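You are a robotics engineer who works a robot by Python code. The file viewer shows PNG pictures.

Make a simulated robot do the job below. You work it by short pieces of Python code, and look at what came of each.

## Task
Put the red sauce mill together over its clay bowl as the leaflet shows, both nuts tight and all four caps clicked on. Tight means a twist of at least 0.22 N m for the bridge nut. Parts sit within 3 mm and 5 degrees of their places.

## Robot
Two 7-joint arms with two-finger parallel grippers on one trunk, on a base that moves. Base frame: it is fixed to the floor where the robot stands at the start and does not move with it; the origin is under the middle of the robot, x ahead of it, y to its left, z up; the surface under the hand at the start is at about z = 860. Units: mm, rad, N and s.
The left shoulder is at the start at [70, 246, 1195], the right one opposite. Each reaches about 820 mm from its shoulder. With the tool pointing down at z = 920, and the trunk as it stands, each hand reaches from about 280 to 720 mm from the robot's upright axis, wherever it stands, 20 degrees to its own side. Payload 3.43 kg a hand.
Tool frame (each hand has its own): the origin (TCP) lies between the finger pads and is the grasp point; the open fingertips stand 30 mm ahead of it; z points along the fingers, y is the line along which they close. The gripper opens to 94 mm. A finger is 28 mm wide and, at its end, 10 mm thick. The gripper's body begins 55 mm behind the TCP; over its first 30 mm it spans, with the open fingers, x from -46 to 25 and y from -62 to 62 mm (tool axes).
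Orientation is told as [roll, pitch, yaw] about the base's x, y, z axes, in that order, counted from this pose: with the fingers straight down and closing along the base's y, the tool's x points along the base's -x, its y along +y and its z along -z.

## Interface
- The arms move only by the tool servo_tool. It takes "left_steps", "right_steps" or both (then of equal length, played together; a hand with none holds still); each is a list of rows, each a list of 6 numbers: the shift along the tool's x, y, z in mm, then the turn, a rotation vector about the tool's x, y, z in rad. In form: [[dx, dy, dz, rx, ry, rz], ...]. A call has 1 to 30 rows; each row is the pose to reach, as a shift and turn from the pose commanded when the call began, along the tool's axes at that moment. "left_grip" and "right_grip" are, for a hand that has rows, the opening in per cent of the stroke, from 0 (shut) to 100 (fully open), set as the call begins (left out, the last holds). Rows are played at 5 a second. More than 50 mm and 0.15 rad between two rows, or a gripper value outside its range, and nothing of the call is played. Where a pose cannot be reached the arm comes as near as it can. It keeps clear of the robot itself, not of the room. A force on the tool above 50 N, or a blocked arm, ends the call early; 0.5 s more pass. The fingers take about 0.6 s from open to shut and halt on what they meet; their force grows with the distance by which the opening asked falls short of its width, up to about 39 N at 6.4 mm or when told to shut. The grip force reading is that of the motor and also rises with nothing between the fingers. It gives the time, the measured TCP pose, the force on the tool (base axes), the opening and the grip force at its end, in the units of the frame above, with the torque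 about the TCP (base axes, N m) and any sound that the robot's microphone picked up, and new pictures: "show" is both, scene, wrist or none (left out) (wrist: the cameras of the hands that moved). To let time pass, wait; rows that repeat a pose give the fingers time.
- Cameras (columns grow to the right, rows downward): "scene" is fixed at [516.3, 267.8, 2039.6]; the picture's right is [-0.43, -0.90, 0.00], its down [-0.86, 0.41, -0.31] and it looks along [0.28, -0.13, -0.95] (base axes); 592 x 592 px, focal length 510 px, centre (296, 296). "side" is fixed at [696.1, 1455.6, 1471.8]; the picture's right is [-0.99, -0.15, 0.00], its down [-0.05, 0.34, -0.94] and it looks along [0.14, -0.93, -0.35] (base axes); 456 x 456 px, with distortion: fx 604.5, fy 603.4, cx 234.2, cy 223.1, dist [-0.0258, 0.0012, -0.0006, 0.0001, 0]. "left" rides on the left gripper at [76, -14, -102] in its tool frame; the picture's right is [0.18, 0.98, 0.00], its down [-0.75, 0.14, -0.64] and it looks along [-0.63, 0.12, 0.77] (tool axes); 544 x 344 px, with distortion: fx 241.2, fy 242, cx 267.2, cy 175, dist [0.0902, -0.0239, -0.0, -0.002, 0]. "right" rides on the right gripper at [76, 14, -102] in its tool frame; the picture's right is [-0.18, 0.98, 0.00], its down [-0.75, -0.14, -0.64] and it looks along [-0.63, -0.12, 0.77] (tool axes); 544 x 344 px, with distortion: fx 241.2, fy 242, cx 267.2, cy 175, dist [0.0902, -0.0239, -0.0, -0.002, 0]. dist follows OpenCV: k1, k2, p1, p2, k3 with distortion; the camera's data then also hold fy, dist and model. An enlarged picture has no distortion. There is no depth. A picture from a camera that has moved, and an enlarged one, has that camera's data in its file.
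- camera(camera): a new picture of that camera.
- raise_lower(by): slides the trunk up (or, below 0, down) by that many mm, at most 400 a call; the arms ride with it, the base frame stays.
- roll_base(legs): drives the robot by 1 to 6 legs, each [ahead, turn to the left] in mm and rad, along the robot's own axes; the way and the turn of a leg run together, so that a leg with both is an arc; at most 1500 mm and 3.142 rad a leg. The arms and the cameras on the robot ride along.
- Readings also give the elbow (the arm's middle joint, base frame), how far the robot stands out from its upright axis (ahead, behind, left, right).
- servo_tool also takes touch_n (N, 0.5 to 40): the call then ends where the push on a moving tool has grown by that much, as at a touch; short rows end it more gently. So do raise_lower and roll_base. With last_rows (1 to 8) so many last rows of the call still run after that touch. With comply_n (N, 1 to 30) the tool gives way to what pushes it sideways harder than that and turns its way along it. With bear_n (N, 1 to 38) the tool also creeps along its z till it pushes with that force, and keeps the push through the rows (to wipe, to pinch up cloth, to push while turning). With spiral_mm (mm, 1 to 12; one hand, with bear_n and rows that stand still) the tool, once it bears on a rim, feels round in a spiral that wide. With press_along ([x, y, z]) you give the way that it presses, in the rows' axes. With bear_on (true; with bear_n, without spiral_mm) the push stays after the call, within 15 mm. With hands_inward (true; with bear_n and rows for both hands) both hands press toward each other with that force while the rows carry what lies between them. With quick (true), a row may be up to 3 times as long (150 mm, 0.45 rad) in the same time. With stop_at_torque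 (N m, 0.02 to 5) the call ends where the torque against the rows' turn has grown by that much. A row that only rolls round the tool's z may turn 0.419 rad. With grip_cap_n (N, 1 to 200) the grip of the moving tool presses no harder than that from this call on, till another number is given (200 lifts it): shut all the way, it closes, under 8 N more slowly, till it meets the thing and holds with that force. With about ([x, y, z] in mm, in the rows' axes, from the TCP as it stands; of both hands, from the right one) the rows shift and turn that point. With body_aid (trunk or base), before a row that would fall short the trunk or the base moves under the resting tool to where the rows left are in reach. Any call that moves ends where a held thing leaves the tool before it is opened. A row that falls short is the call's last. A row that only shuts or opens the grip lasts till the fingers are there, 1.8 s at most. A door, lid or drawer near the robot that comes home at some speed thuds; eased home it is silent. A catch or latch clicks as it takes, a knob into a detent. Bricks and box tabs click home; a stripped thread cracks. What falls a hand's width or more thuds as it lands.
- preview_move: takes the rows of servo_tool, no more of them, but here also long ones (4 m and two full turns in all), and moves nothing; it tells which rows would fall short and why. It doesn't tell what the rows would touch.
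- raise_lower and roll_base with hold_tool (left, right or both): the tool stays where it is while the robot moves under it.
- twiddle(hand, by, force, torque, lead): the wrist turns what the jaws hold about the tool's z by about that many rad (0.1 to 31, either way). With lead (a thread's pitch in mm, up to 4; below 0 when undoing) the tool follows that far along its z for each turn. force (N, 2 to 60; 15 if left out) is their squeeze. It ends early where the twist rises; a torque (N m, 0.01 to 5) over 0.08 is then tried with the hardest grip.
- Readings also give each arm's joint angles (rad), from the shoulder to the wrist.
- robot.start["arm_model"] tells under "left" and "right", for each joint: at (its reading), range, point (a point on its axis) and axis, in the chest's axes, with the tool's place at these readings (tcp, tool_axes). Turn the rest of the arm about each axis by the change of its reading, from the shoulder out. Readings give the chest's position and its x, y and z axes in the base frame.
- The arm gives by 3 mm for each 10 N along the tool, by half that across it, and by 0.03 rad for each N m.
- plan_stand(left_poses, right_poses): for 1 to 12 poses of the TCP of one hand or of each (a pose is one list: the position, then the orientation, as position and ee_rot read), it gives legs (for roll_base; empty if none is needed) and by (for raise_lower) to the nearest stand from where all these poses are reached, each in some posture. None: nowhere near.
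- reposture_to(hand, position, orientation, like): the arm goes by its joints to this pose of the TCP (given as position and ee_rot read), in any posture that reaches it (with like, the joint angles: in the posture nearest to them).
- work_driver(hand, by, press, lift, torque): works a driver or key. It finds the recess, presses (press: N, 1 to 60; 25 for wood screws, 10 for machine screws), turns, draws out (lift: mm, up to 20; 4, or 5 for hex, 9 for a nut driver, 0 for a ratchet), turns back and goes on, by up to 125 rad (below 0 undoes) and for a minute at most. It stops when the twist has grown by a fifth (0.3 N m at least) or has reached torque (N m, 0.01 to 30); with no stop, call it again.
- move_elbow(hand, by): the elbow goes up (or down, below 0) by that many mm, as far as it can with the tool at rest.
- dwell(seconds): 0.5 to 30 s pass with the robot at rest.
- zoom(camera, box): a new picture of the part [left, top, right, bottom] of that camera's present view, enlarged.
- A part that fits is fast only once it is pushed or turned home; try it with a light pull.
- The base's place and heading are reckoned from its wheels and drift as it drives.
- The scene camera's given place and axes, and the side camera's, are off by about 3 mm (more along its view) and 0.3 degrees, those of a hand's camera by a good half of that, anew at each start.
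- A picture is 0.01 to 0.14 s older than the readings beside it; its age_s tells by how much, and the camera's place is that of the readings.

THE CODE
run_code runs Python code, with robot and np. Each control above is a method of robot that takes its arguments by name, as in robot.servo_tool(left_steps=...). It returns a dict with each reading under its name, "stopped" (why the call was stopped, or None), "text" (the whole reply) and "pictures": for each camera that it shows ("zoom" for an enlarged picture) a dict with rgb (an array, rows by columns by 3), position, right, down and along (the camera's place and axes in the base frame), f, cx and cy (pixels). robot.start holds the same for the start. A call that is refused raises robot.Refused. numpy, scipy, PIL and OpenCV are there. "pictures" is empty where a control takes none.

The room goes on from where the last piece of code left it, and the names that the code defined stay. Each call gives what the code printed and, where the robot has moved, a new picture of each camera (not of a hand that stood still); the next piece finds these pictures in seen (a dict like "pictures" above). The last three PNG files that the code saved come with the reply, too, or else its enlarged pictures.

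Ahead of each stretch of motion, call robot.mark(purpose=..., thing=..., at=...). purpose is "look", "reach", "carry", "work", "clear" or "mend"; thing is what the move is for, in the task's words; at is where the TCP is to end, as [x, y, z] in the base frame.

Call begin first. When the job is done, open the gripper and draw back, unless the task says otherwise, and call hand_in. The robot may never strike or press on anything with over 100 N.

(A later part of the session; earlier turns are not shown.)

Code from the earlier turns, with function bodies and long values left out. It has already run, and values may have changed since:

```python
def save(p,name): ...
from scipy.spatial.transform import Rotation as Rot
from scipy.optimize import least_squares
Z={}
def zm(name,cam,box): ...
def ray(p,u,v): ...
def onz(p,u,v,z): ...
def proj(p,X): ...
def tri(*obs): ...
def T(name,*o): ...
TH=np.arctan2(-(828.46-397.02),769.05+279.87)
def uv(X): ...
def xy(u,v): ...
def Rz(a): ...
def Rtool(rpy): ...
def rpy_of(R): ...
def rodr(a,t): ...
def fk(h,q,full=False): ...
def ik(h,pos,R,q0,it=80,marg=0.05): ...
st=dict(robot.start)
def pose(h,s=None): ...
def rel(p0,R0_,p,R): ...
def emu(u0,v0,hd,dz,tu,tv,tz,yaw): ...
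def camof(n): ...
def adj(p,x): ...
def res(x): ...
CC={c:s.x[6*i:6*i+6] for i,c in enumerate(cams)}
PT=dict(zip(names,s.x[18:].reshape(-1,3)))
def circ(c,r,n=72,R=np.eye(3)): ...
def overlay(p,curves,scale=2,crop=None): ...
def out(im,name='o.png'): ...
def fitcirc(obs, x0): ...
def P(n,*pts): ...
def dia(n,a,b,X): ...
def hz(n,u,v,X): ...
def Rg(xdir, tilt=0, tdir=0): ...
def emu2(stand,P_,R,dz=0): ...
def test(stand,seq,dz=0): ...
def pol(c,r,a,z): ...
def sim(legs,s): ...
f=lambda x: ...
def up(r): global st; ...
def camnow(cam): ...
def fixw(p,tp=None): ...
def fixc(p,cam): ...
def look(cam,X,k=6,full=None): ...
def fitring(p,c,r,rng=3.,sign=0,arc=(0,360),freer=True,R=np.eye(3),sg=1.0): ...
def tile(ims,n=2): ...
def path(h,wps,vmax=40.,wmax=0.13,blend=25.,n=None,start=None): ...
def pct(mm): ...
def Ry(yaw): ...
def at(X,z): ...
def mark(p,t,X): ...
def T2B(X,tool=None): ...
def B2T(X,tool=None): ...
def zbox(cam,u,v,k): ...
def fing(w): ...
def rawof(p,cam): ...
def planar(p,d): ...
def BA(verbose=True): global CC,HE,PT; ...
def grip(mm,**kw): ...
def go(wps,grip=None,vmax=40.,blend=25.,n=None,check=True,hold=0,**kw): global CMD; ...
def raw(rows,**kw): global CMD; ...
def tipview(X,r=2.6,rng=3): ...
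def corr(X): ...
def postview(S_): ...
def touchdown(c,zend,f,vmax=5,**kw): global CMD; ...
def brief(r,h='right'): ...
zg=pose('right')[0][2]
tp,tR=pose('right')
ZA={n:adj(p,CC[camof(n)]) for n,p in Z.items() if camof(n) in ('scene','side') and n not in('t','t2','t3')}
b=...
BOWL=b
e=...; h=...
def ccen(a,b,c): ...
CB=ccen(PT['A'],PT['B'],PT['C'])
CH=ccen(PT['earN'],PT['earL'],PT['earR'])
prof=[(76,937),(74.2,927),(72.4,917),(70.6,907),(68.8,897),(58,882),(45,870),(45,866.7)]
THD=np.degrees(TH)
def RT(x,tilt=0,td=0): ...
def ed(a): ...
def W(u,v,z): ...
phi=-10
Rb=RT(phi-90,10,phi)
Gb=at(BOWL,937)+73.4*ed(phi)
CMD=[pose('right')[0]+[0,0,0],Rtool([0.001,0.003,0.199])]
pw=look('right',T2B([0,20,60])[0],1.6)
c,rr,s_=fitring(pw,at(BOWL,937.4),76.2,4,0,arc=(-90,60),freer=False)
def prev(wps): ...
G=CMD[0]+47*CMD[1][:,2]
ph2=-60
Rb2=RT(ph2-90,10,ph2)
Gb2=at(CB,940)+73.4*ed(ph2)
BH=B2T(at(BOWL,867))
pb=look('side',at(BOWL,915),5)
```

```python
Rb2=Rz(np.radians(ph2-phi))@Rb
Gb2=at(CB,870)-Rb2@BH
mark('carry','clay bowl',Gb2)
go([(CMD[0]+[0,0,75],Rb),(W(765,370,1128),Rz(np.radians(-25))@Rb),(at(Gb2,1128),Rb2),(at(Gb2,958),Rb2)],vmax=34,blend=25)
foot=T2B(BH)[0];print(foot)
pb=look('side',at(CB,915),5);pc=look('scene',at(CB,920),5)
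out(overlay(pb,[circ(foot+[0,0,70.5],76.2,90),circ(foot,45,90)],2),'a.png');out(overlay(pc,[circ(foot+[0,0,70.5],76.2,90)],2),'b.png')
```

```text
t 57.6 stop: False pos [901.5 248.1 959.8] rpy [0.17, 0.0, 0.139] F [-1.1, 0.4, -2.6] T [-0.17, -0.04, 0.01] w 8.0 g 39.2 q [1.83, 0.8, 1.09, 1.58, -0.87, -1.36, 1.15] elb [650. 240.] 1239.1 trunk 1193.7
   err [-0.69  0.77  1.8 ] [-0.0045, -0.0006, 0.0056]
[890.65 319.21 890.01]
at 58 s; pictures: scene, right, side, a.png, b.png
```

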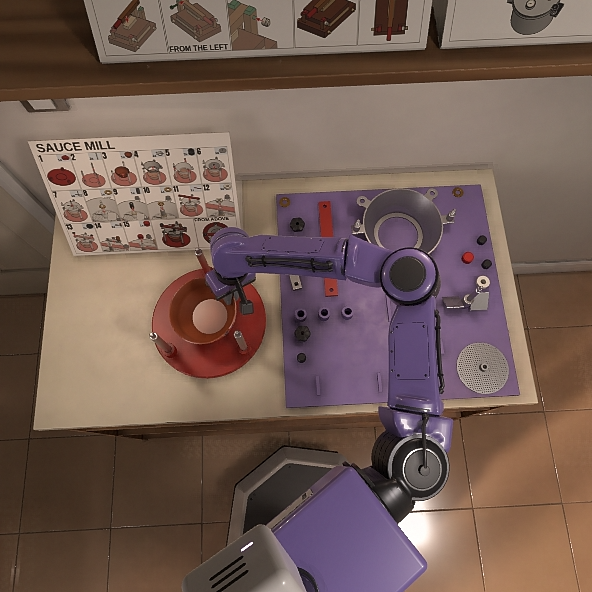

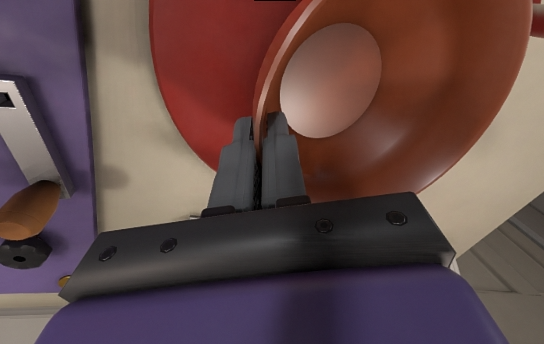

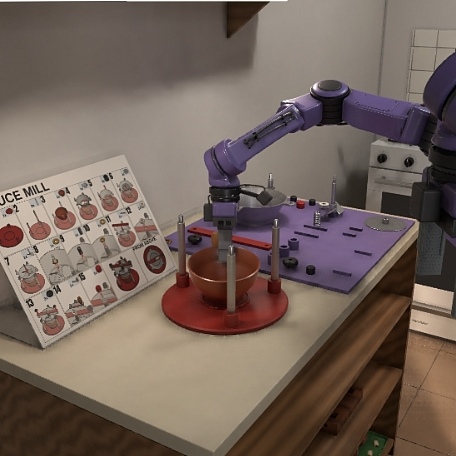

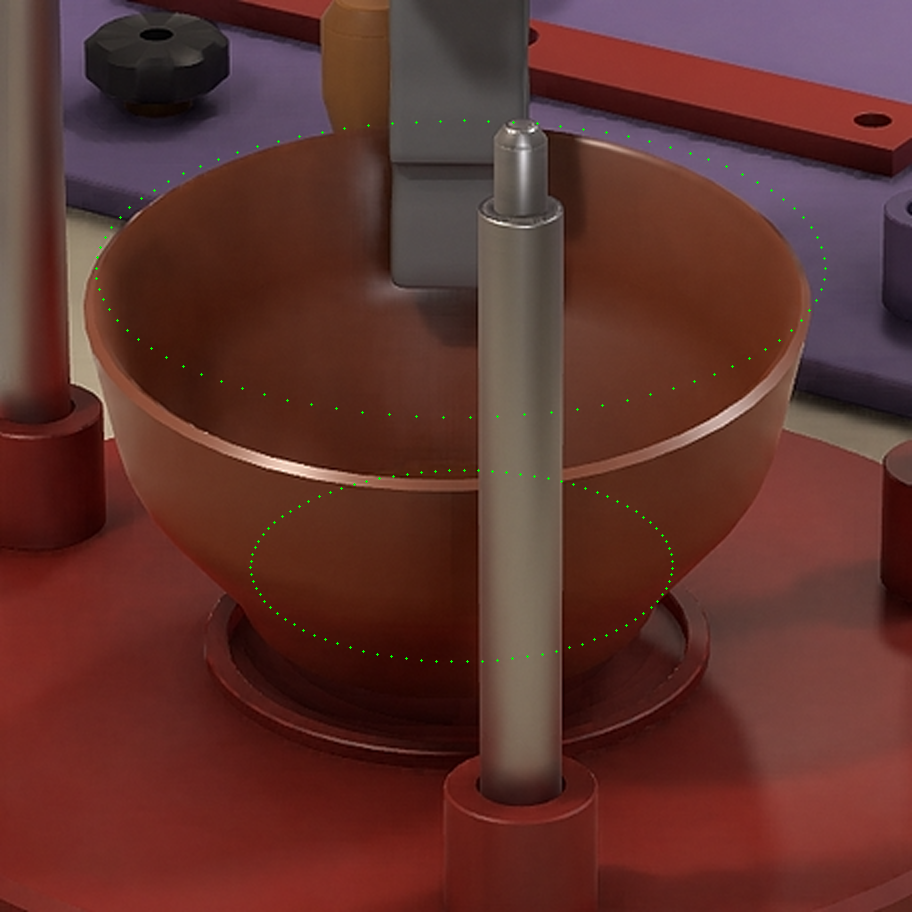

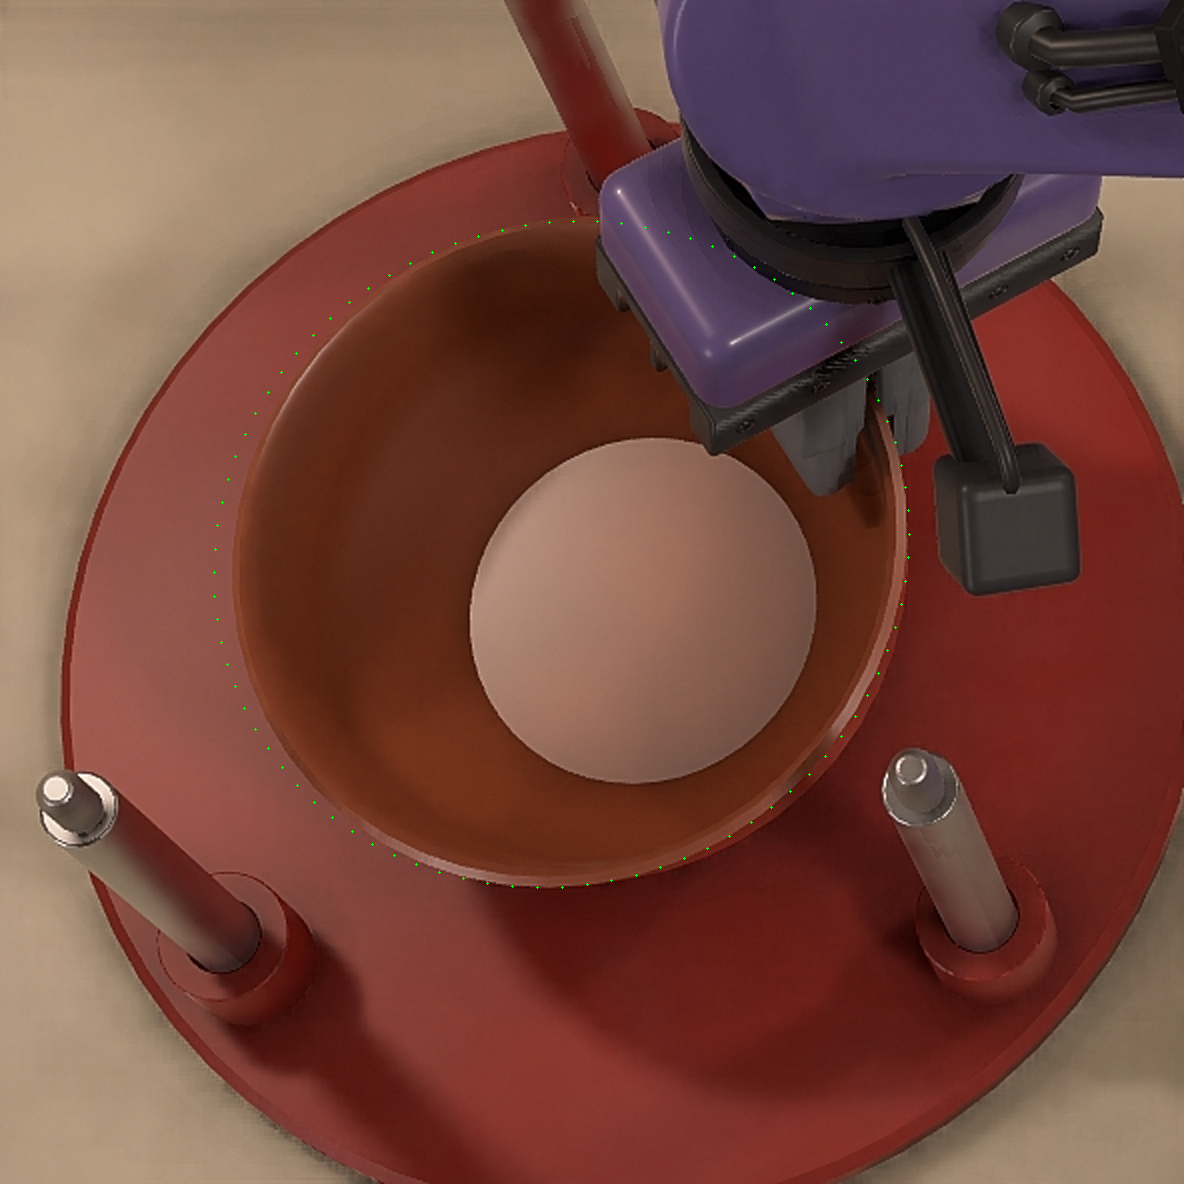

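```python
def fit3(obs,c0,r):
    def f(x):
        n=Rot.from_rotvec([x[3],x[4],0]).as_matrix()[:,2];o_=[]
        for p,u,v in obs:
            w=proj(p,circ(x[:3],r,1500,Rot.from_rotvec([x[3],x[4],0]).as_matrix()));d=np.linalg.norm(w-[u,v],axis=1);i=d.argmin()
            t=w[(i+1)%1499]-w[i-1 if i else 1498];t/=np.linalg.norm(t);e=np.array([u,v])-w[i];o_.append(e[0]*t[1]-e[1]*t[0])
        return o_
    s=least_squares(f,np.r_[c0,0,0],x_scale=[1,1,1,.01,.01],diff_step=None);return s.x[:3],Rot.from_rotvec([s.x[3],s.x[4],0]).as_matrix(),s.fun
def H(p,*pts): return [(p,(u-.5)/2,(v-.5)/2) for u,v in pts]
obs=H(pb,(85,305),(811,310),(440,491),(250,462),(700,441),(220,164),(680,166),(350,132))+H(pc,(233,565),(907,520),(550,887),(540,220),(310,366),(320,783),(790,795))
c,Rk,e=fit3(obs,foot+[0,0,64],76.2);print(c,np.degrees(Rot.from_matrix(Rk).as_rotvec()),e)
ft=c-70.5*Rk[:,2];print('foot',ft,'target',CB[:2]);
out(overlay(pb,[circ(c,76.2,90,Rk),circ(ft,44,90,Rk)],2),'a.png')
```

```text
[893.43 317.47 950.83] [-5.97 -1.19  0.  ] [-0.42  0.24  0.51  0.2  -0.33 -0.7   0.11  0.46 -1.4   1.97 -0.28  0.13  2.3   1.92 -0.49]
foot [894.9  310.14 880.73] target [891.71 318.81]
at 58 s; pictures: a.png
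```

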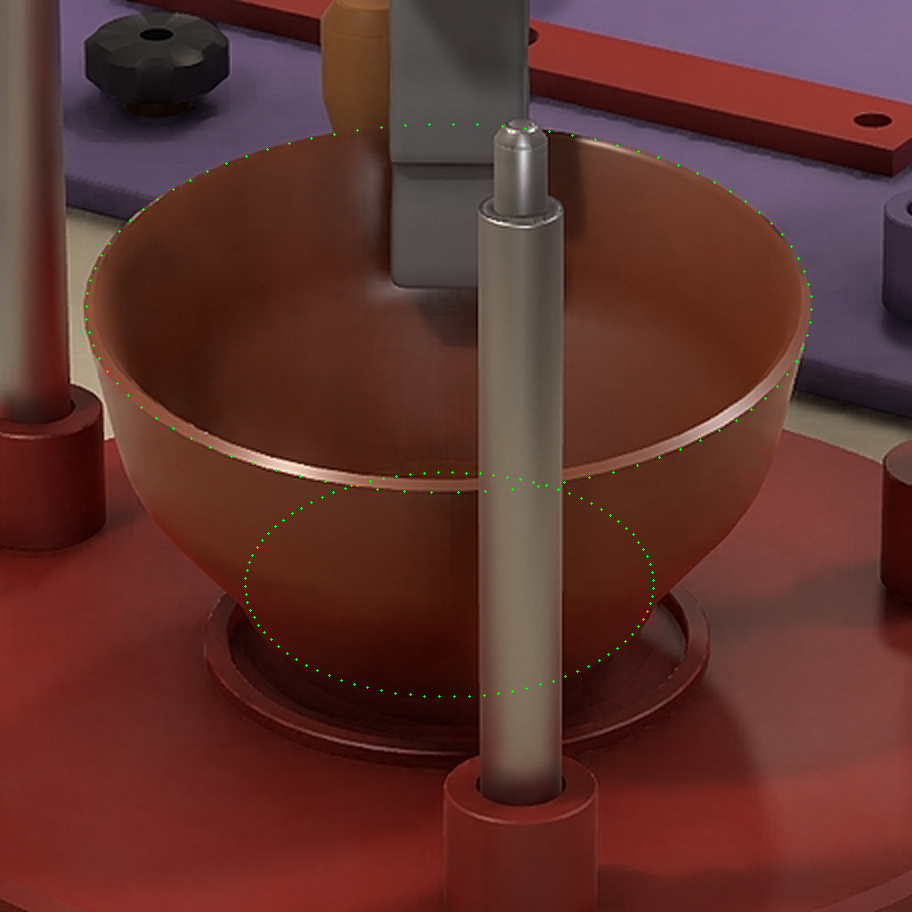

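```python
def moveobj(ref,Rk,goal):
    # command pose that undoes the object's turn Rk and brings its point ref to goal
    Rn=Rk.T@CMD[1];m=pose('right')[0]
    return np.array(goal)+Rk.T@(m-ref)+(CMD[0]-m),Rn
pn,Rn=moveobj(ft,Rk,at(CB,878))
go([(pn,Rn)],vmax=12)
r=touchdown(CMD[0].copy(),CMD[0][2]-16,4,vmax=3)
pb=look('side',at(CB,905),5);pc=look('scene',at(CB,920),5)
out(overlay(pb,[circ(at(CB,940),76.2,90),circ(at(CB,869.5),44,90)],2),'a.png');out(overlay(pc,[circ(at(CB,940),76.2,90)],2),'b.png')
```

```text
t 58.8 stop: False pos [900.7 248.8 948.6] rpy [0.276, 0.007, 0.135] F [0.8, 0.0, -2.4] T [-0.2, -0.02, -0.02] w 8.0 g 38.9 q [1.78, 0.84, 1.11, 1.58, -0.84, -1.28, 1.04] elb [652. 230.] 1227.0 trunk 1193.7
   err [0.12 0.68 0.37] [-0.0046, -0.0004, 0.0013]
t 60.8 stop: True pos [900.5 248.9 939.8] rpy [0.279, 0.008, 0.138] F [0.5, 0.5, -3.1] T [-0.15, -0.04, 0.0] w 8.0 g 38.3 q [1.76, 0.84, 1.12, 1.57, -0.86, -1.28, 1.04] elb [650. 229.] 1216.6 trunk 1191.9
   > stopped in row 7 (right hand): the force on the tool changed by as much as was asked; the commanded pose now lies on the row's line, as far along as the tool got
   (cmd rebased)
at 61 s; pictures: scene, right, side, a.png, b.png
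```

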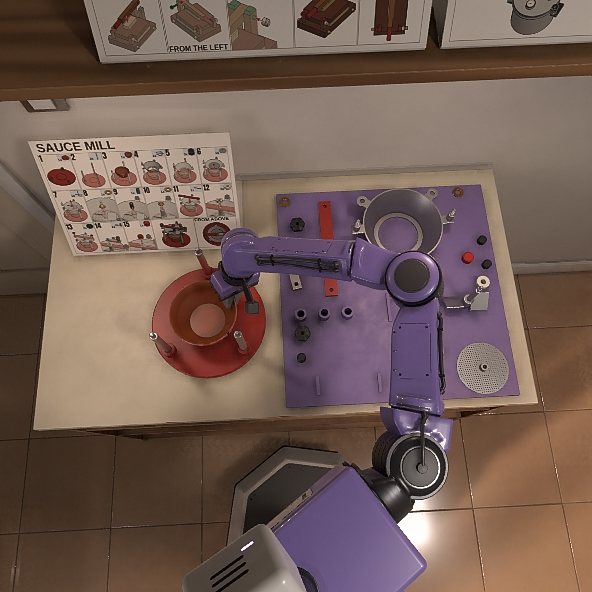

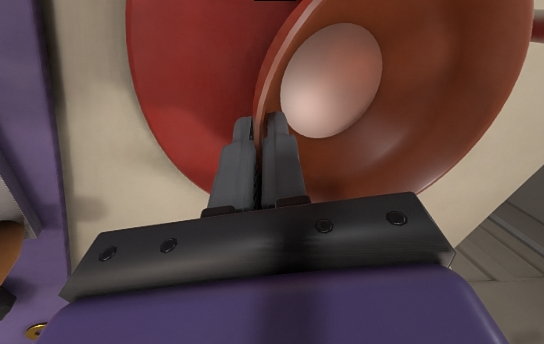

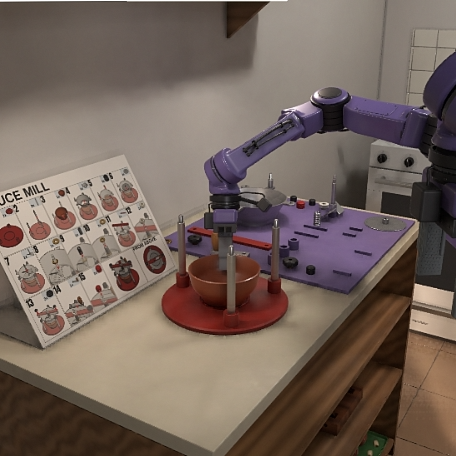

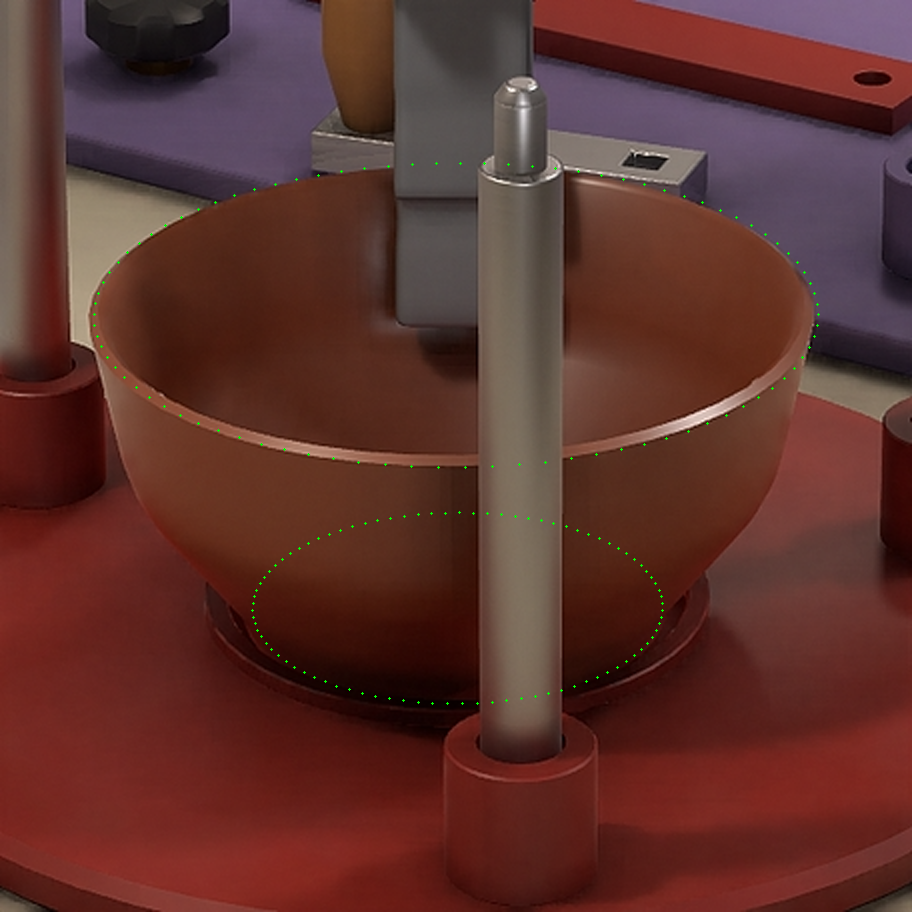

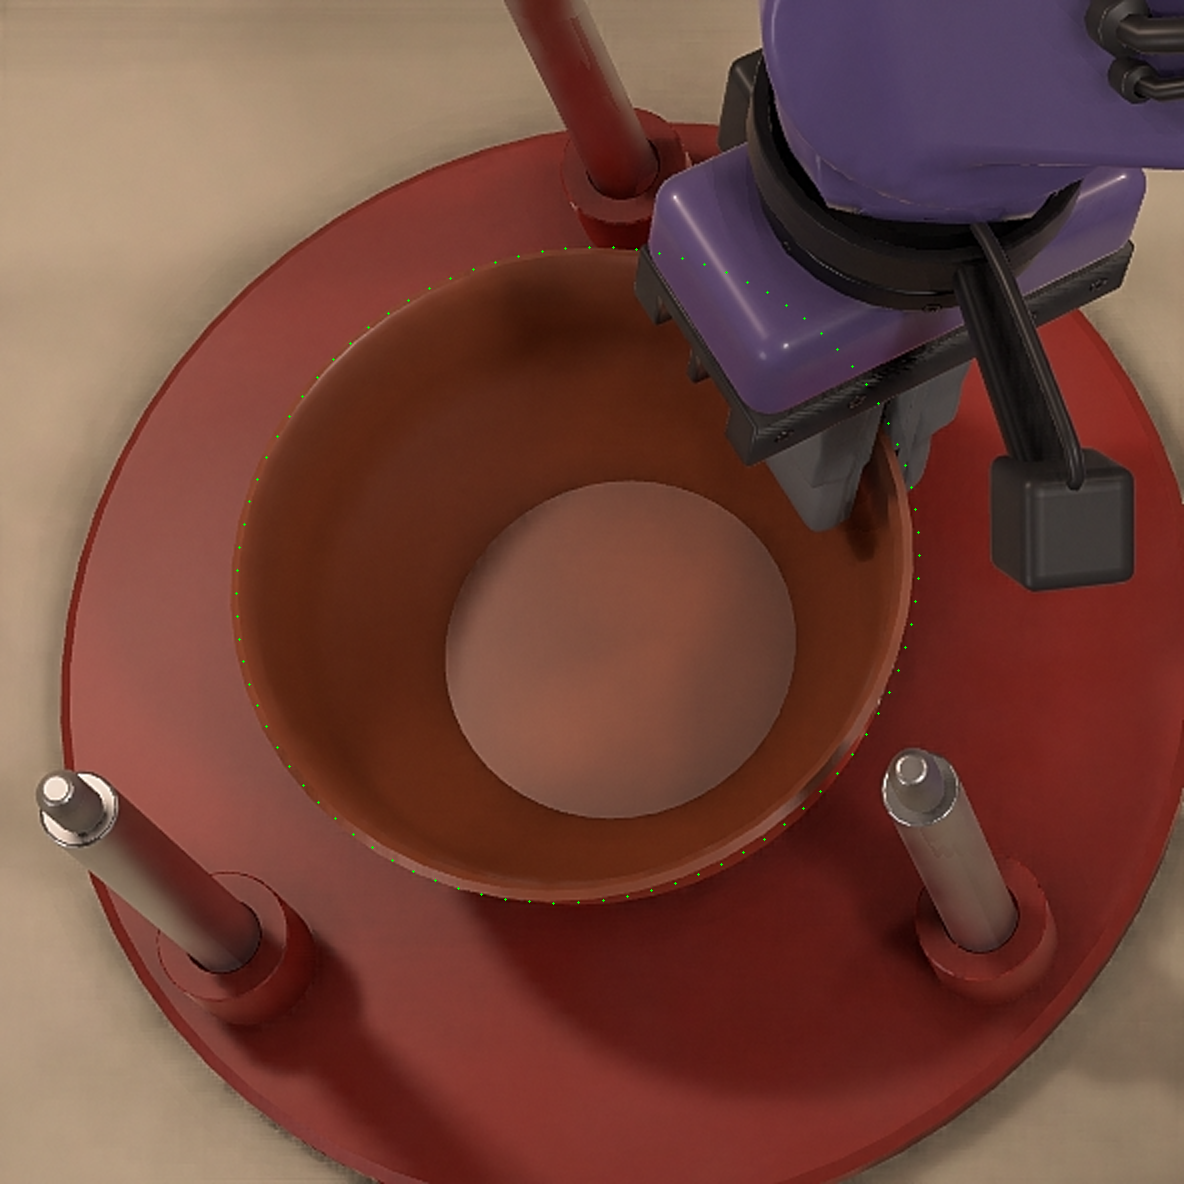

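```python
mark('clear','clay bowl',CMD[0]-110*CMD[1][:,2])
r=raw([[0,0,1.0,0,0,0],[0,0,1.0,0,0,0]],right_grip=pct(30))
CMD[0]=pose('right')[0]
phh=139;Rh=RT(phh+90,29.5,phh)
rimp=at(CH,932.2)+93.3*ed(phh);Gh=rimp+19*Rh[:,2];print(Gh)
mark('reach','hopper',Gh)
go([(CMD[0]-60*CMD[1][:,2],None),(W(770,470,1040),RT(215,5,-100)),(Gh-110*Rh[:,2],Rh),(Gh-62*Rh[:,2],None)],blend=22)
pw=look('right',T2B([0,-25,60])[0],1.3)
out(overlay(pw,[circ(at(CH,932.2),95.1,160),circ(at(CH,932.2),92.5,160),circ(PT['earL'],6.2,16),circ(PT['earR'],6.2,16),circ(PT['earN'],6.2,16),circ(at(CH,870),49.8,90)],2),'a.png')
pb=look('side',at(CB,940),3.6);pc=look('scene',at(CB,960),4)
out(overlay(pb,[circ(at(CB,940),76.2,90)]+[circ(at(PT[k],1037),2.8,8) for k in 'ABC'],2),'b.png');out(overlay(pc,[circ(at(CB,940),76.2,90)]+[circ(at(PT[k],1037),2.8,8) for k in 'ABC'],2),'c.png')
```

```text
t 61.2 stop: False pos [900.7 249.  940.3] rpy [0.279, 0.006, 0.137] F [0.4, 0.4, -0.5] T [-0.02, 0.05, -0.01] w 30.0 g 0.1 q [1.76, 0.84, 1.12, 1.57, -0.86, -1.27, 1.04] elb [650. 229.] 1216.6 trunk 1192.0
[ 855.47 -118.38  915.66]
t 64.4 stop: False pos [840.4 -92.  968.3] rpy [-0.515, -0.002, 0.467] F [-0.2, 0.5, -0.4] T [0.02, 0.03, 0.0] w 30.0 g 0.1 q [2.17, 1.68, 0.83, 2.03, -1.59, -1.88, 0.77] elb [539.  34.] 1168.4 trunk 1191.9
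   err [-1.38 -0.9  -1.33] [0.0008, -0.0018, 0.002]
at 64 s; pictures: scene, right, side, a.png, b.png, c.png
```

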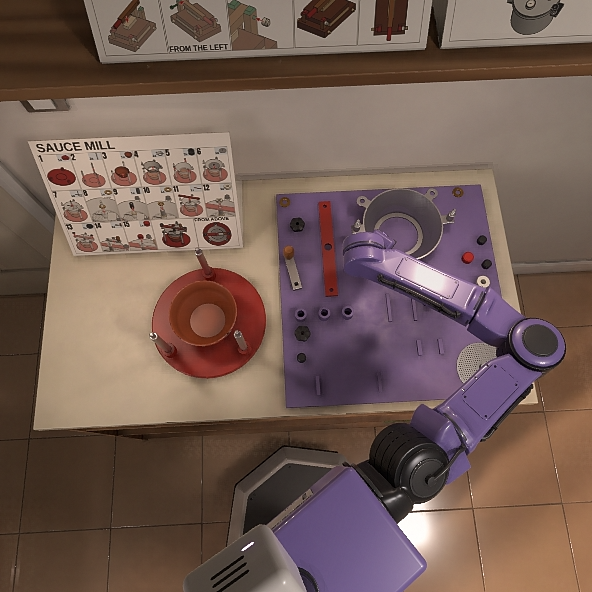

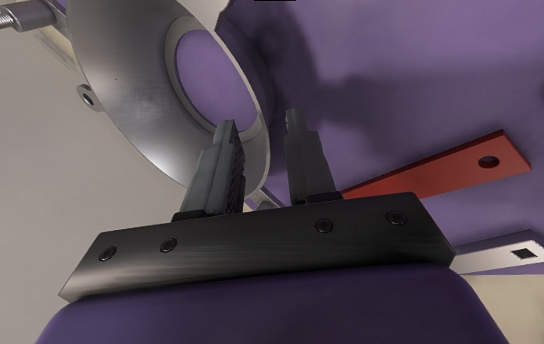

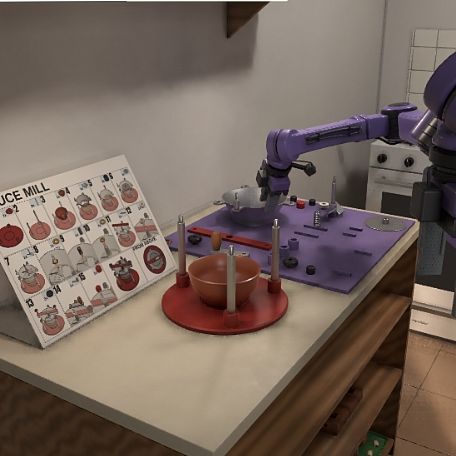

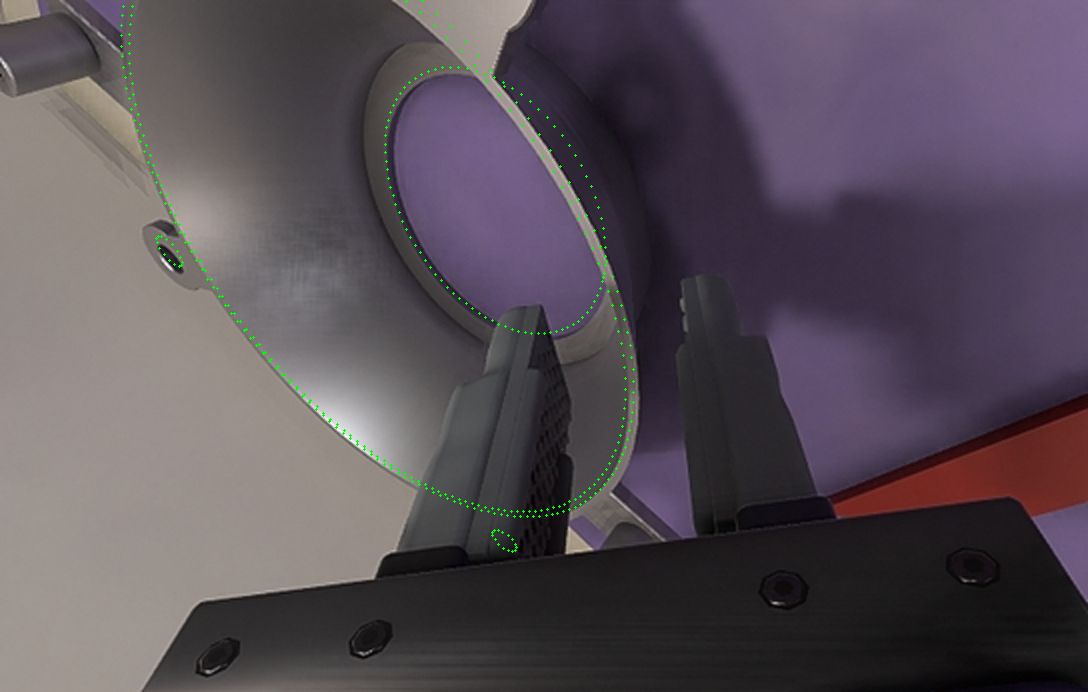

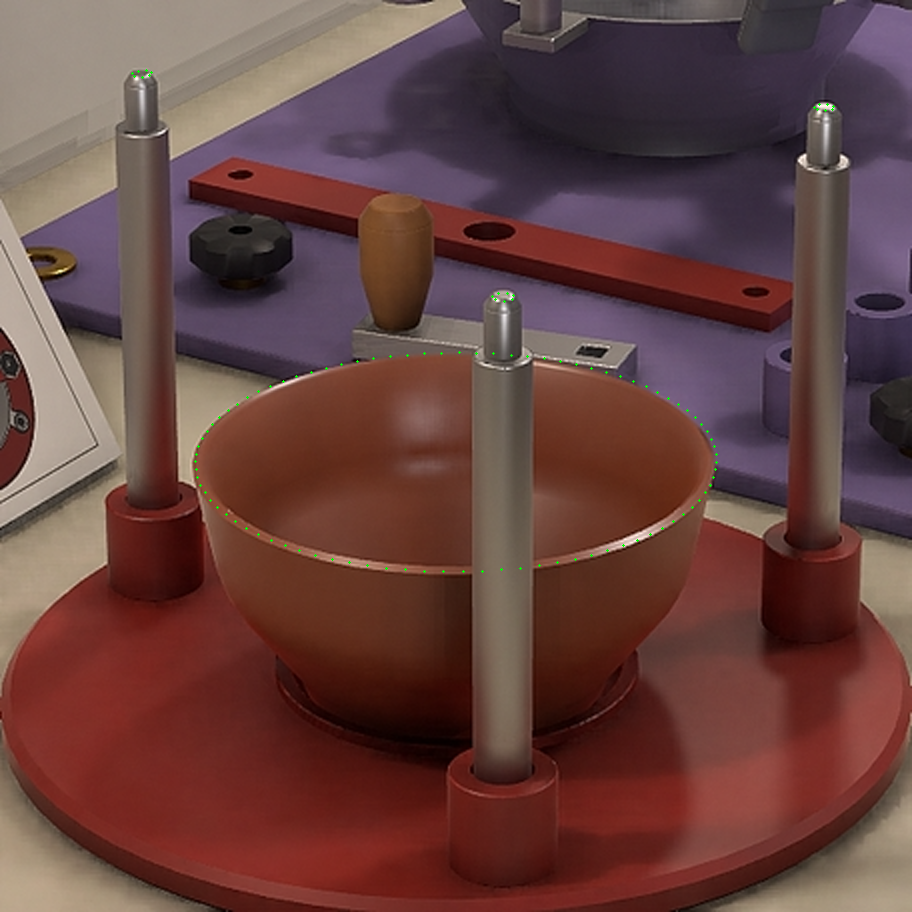

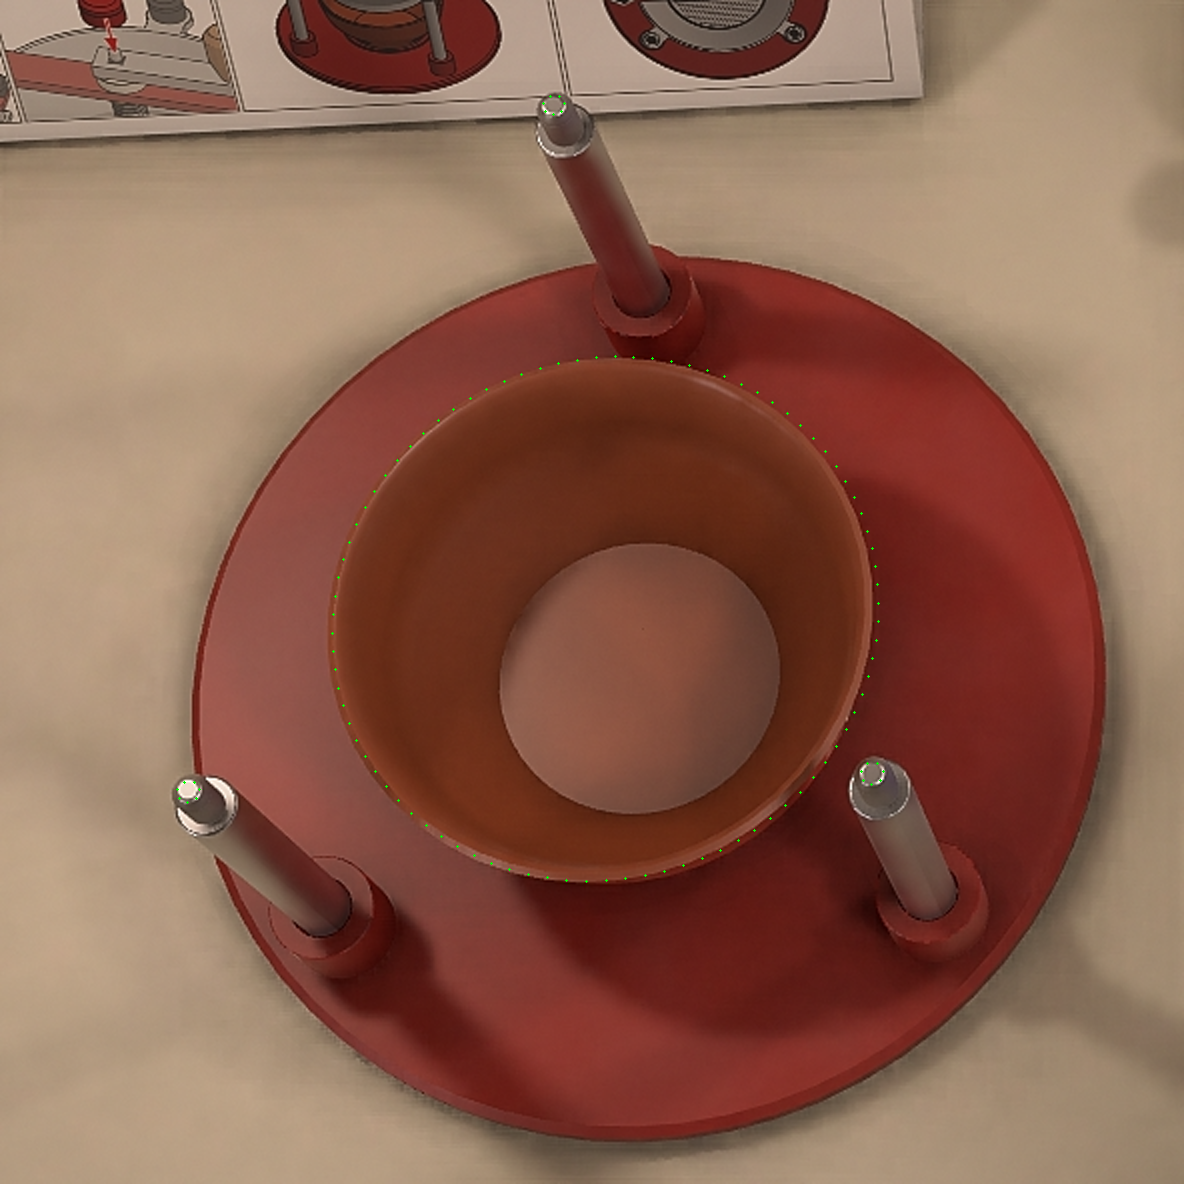

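```python
ph=ZA['s_hop'];tn=np.tan(np.radians(29.5))
im=overlay(ph,[circ(at(CH,932.2-d),95.1-d*tn,120) for d in (0,15,30,45,53)]+[circ(at(CH,867),64,120)],3,crop=[0,170,230,400]);out(im,'a.png')
a_=lambda k,c:np.arctan2(*(PT[k][:2]-c[:2])[::-1])
ang=[(a_(b,CB)-a_(a,CH))%(2*np.pi) for a,b in[('earN','A'),('earL','B'),('earR','C')]];print(np.degrees(ang));ANG=np.mean(ang)
def hoppose(cen,a,tool0,c0):
    R=Rz(a);return np.array(cen)+R@(tool0[0]-c0),R@tool0[1]
G=CMD[0]+62*CMD[1][:,2]+0.7*CMD[1][:,1];c0=at(CH,932.2)
wp=[(G,Rh)]+[hoppose(c_,a*ANG,(G,Rh),c0) for c_,a in[(at(CH,1030),0),(W(905,260,1115),.2),(W(890,400,1120),.5),(W(800,560,1120),.8),(at(CB,1120),1),(at(CB,1025),1)]]
prev(wp)
q=np.array(st['right_joint angles']);ch=np.array(st['chest axes']).T
for p_,R_ in wp:
    q,e1,e2=ik('right',ch.T@(p_-st['chest position']),ch.T@R_,q);print(q,round(e1,1))
```

```text
[174.72 174.28 174.85]
every row is in reach
[ 2.11  1.61  0.73  1.89 -1.73 -1.62  0.68] 0.1
[ 2.25  1.68  0.9   1.95 -1.5  -1.98  0.68] 0.0
[ 2.39  1.74  1.04  2.07 -1.36 -1.97  0.09] 0.1
[ 2.46  1.66  0.94  1.91 -1.13 -1.58 -1.02] 0.0
[ 2.27  1.15  0.89  1.57 -0.52 -1.41 -2.02] 0.0
[ 2.07  0.8   1.03  1.35 -0.21 -1.62 -2.44] 0.1
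[ 1.91  0.81  1.01  1.38 -0.35 -1.42 -2.59] 0.0
at 64 s; pictures: scene, side, a.png
```

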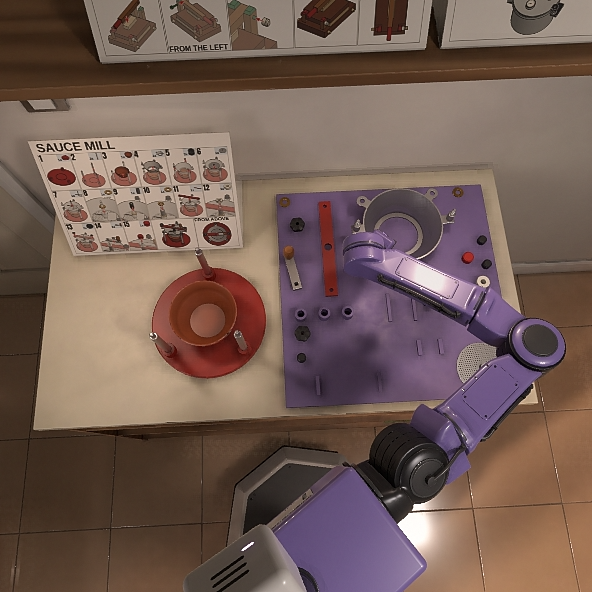

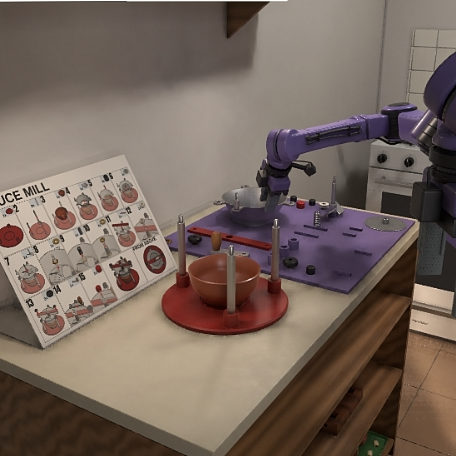

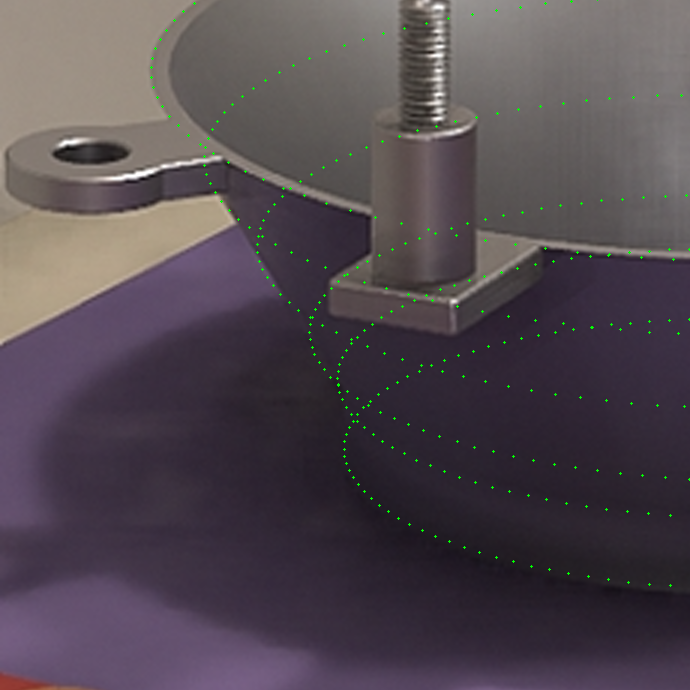

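```python
go([(G,None)],vmax=22)
grip(0)
TH0=pose('right');CH0=list(CMD)
pw=look('right',T2B([0,-25,30])[0],1.3)
def hopmodel(c,R):
    cs=[circ(c,95.1,140,R),circ(c+R@[0,0,-62],49.8,70,R)]
    for k in('earN','earL','earR'): cs.append(circ(c+R@(PT[k]-c0),6.2,14,R))
    for k in('studL','studR'): cs.append(circ(c+R@(PT[k]-c0),3,8,R))
    return cs
pb=look('side',at(CH,930),4.5);pc=look('scene',at(CH,930),4.5)
out(overlay(pb,hopmodel(c0,np.eye(3)),2),'b.png');out(overlay(pc,hopmodel(c0,np.eye(3)),2),'c.png')
```

```text
t 65.7 stop: False pos [ 855.8 -117.7  913.1] rpy [-0.515, 0.0, 0.467] F [0.2, 0.2, -0.7] T [0.05, -0.01, -0.01] w 30.0 g 0.1 q [2.1, 1.61, 0.73, 1.89, -1.73, -1.62, 0.68] elb [548.  45.] 1177.3 trunk 1191.9
   err [ 0.6   0.14 -2.22] [-0.0001, -0.0001, 0.002]
t 66.3 stop: False pos [ 855.9 -117.5  914.3] rpy [-0.529, 0.002, 0.468] F [1.2, -0.6, 4.0] T [-0.45, -0.18, 0.11] w 6.9 g 39.0 q [2.1, 1.61, 0.73, 1.89, -1.74, -1.62, 0.69] elb [548.  45.] 1177.3 trunk 1192.0
at 66 s; pictures: scene, right, side, b.png, c.png
```

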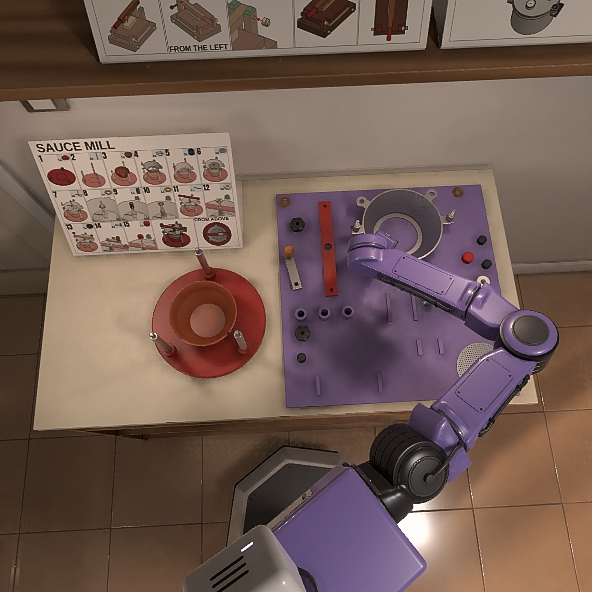

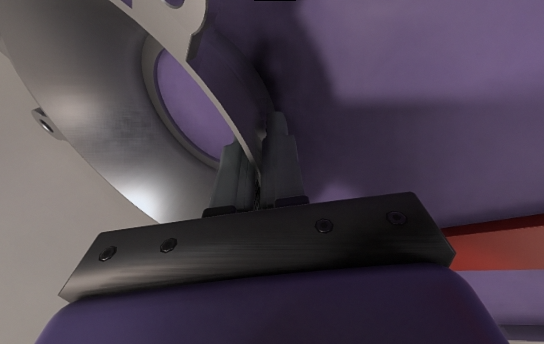

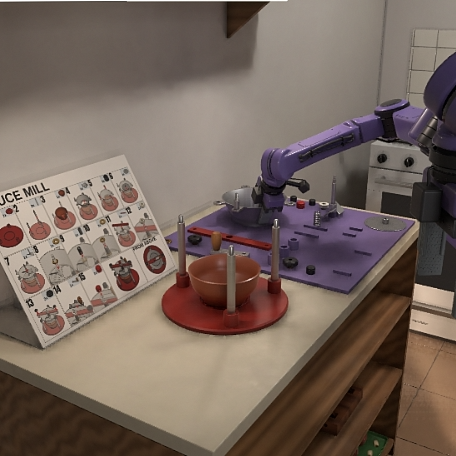

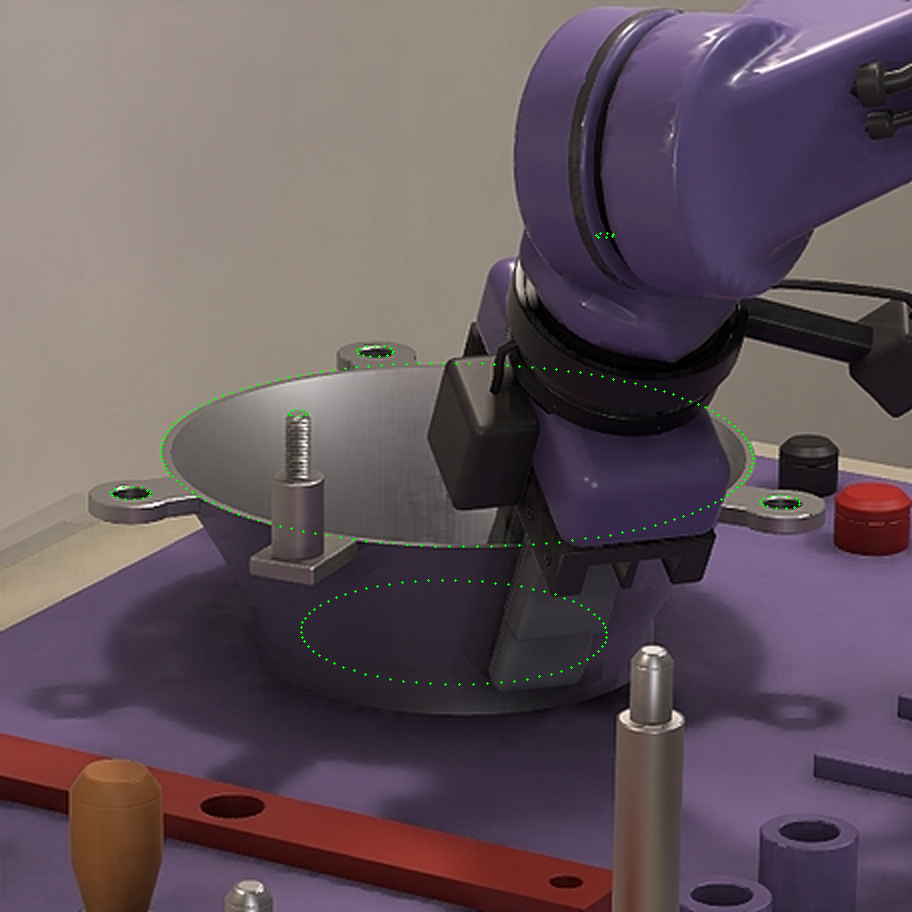

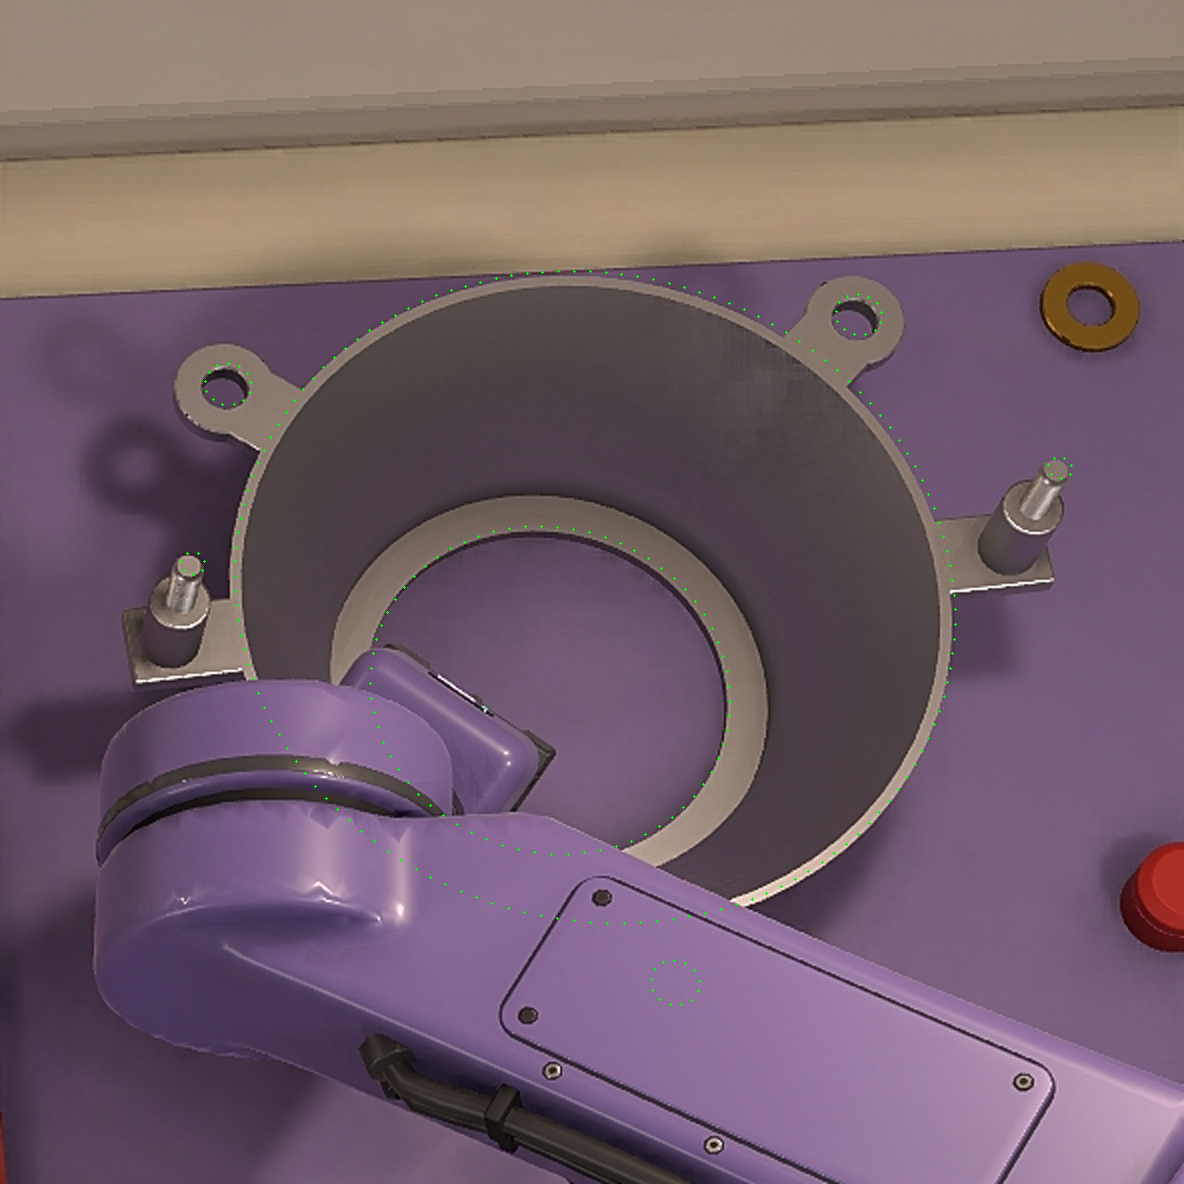

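```python
mark('carry','hopper',hoppose(at(CB,1025),ANG,(G,Rh),c0)[0])
go([(CMD[0]+[0,0,100],None)],vmax=25)
tp,tR=pose('right');Rn=tR@TH0[1].T;cn=tp+Rn@(c0-TH0[0])
pb=look('side',cn,4.5);pc=look('scene',cn,4.0)
out(overlay(pb,hopmodel(cn,Rn),2),'b.png');out(overlay(pc,hopmodel(cn,Rn),2),'c.png')
```

```text
t 68.3 stop: False pos [ 855.2 -117.6 1012.8] rpy [-0.503, 0.001, 0.466] F [-0.1, -0.1, -3.0] T [0.26, 0.16, 0.01] w 6.8 g 39.0 q [2.23, 1.68, 0.92, 1.95, -1.49, -1.98, 0.68] elb [535.  30.] 1172.7 trunk 1191.3
   err [ 0.    0.24 -2.52] [0.0102, 0.0062, 0.001]
at 68 s; pictures: scene, right, side, b.png, c.png
```

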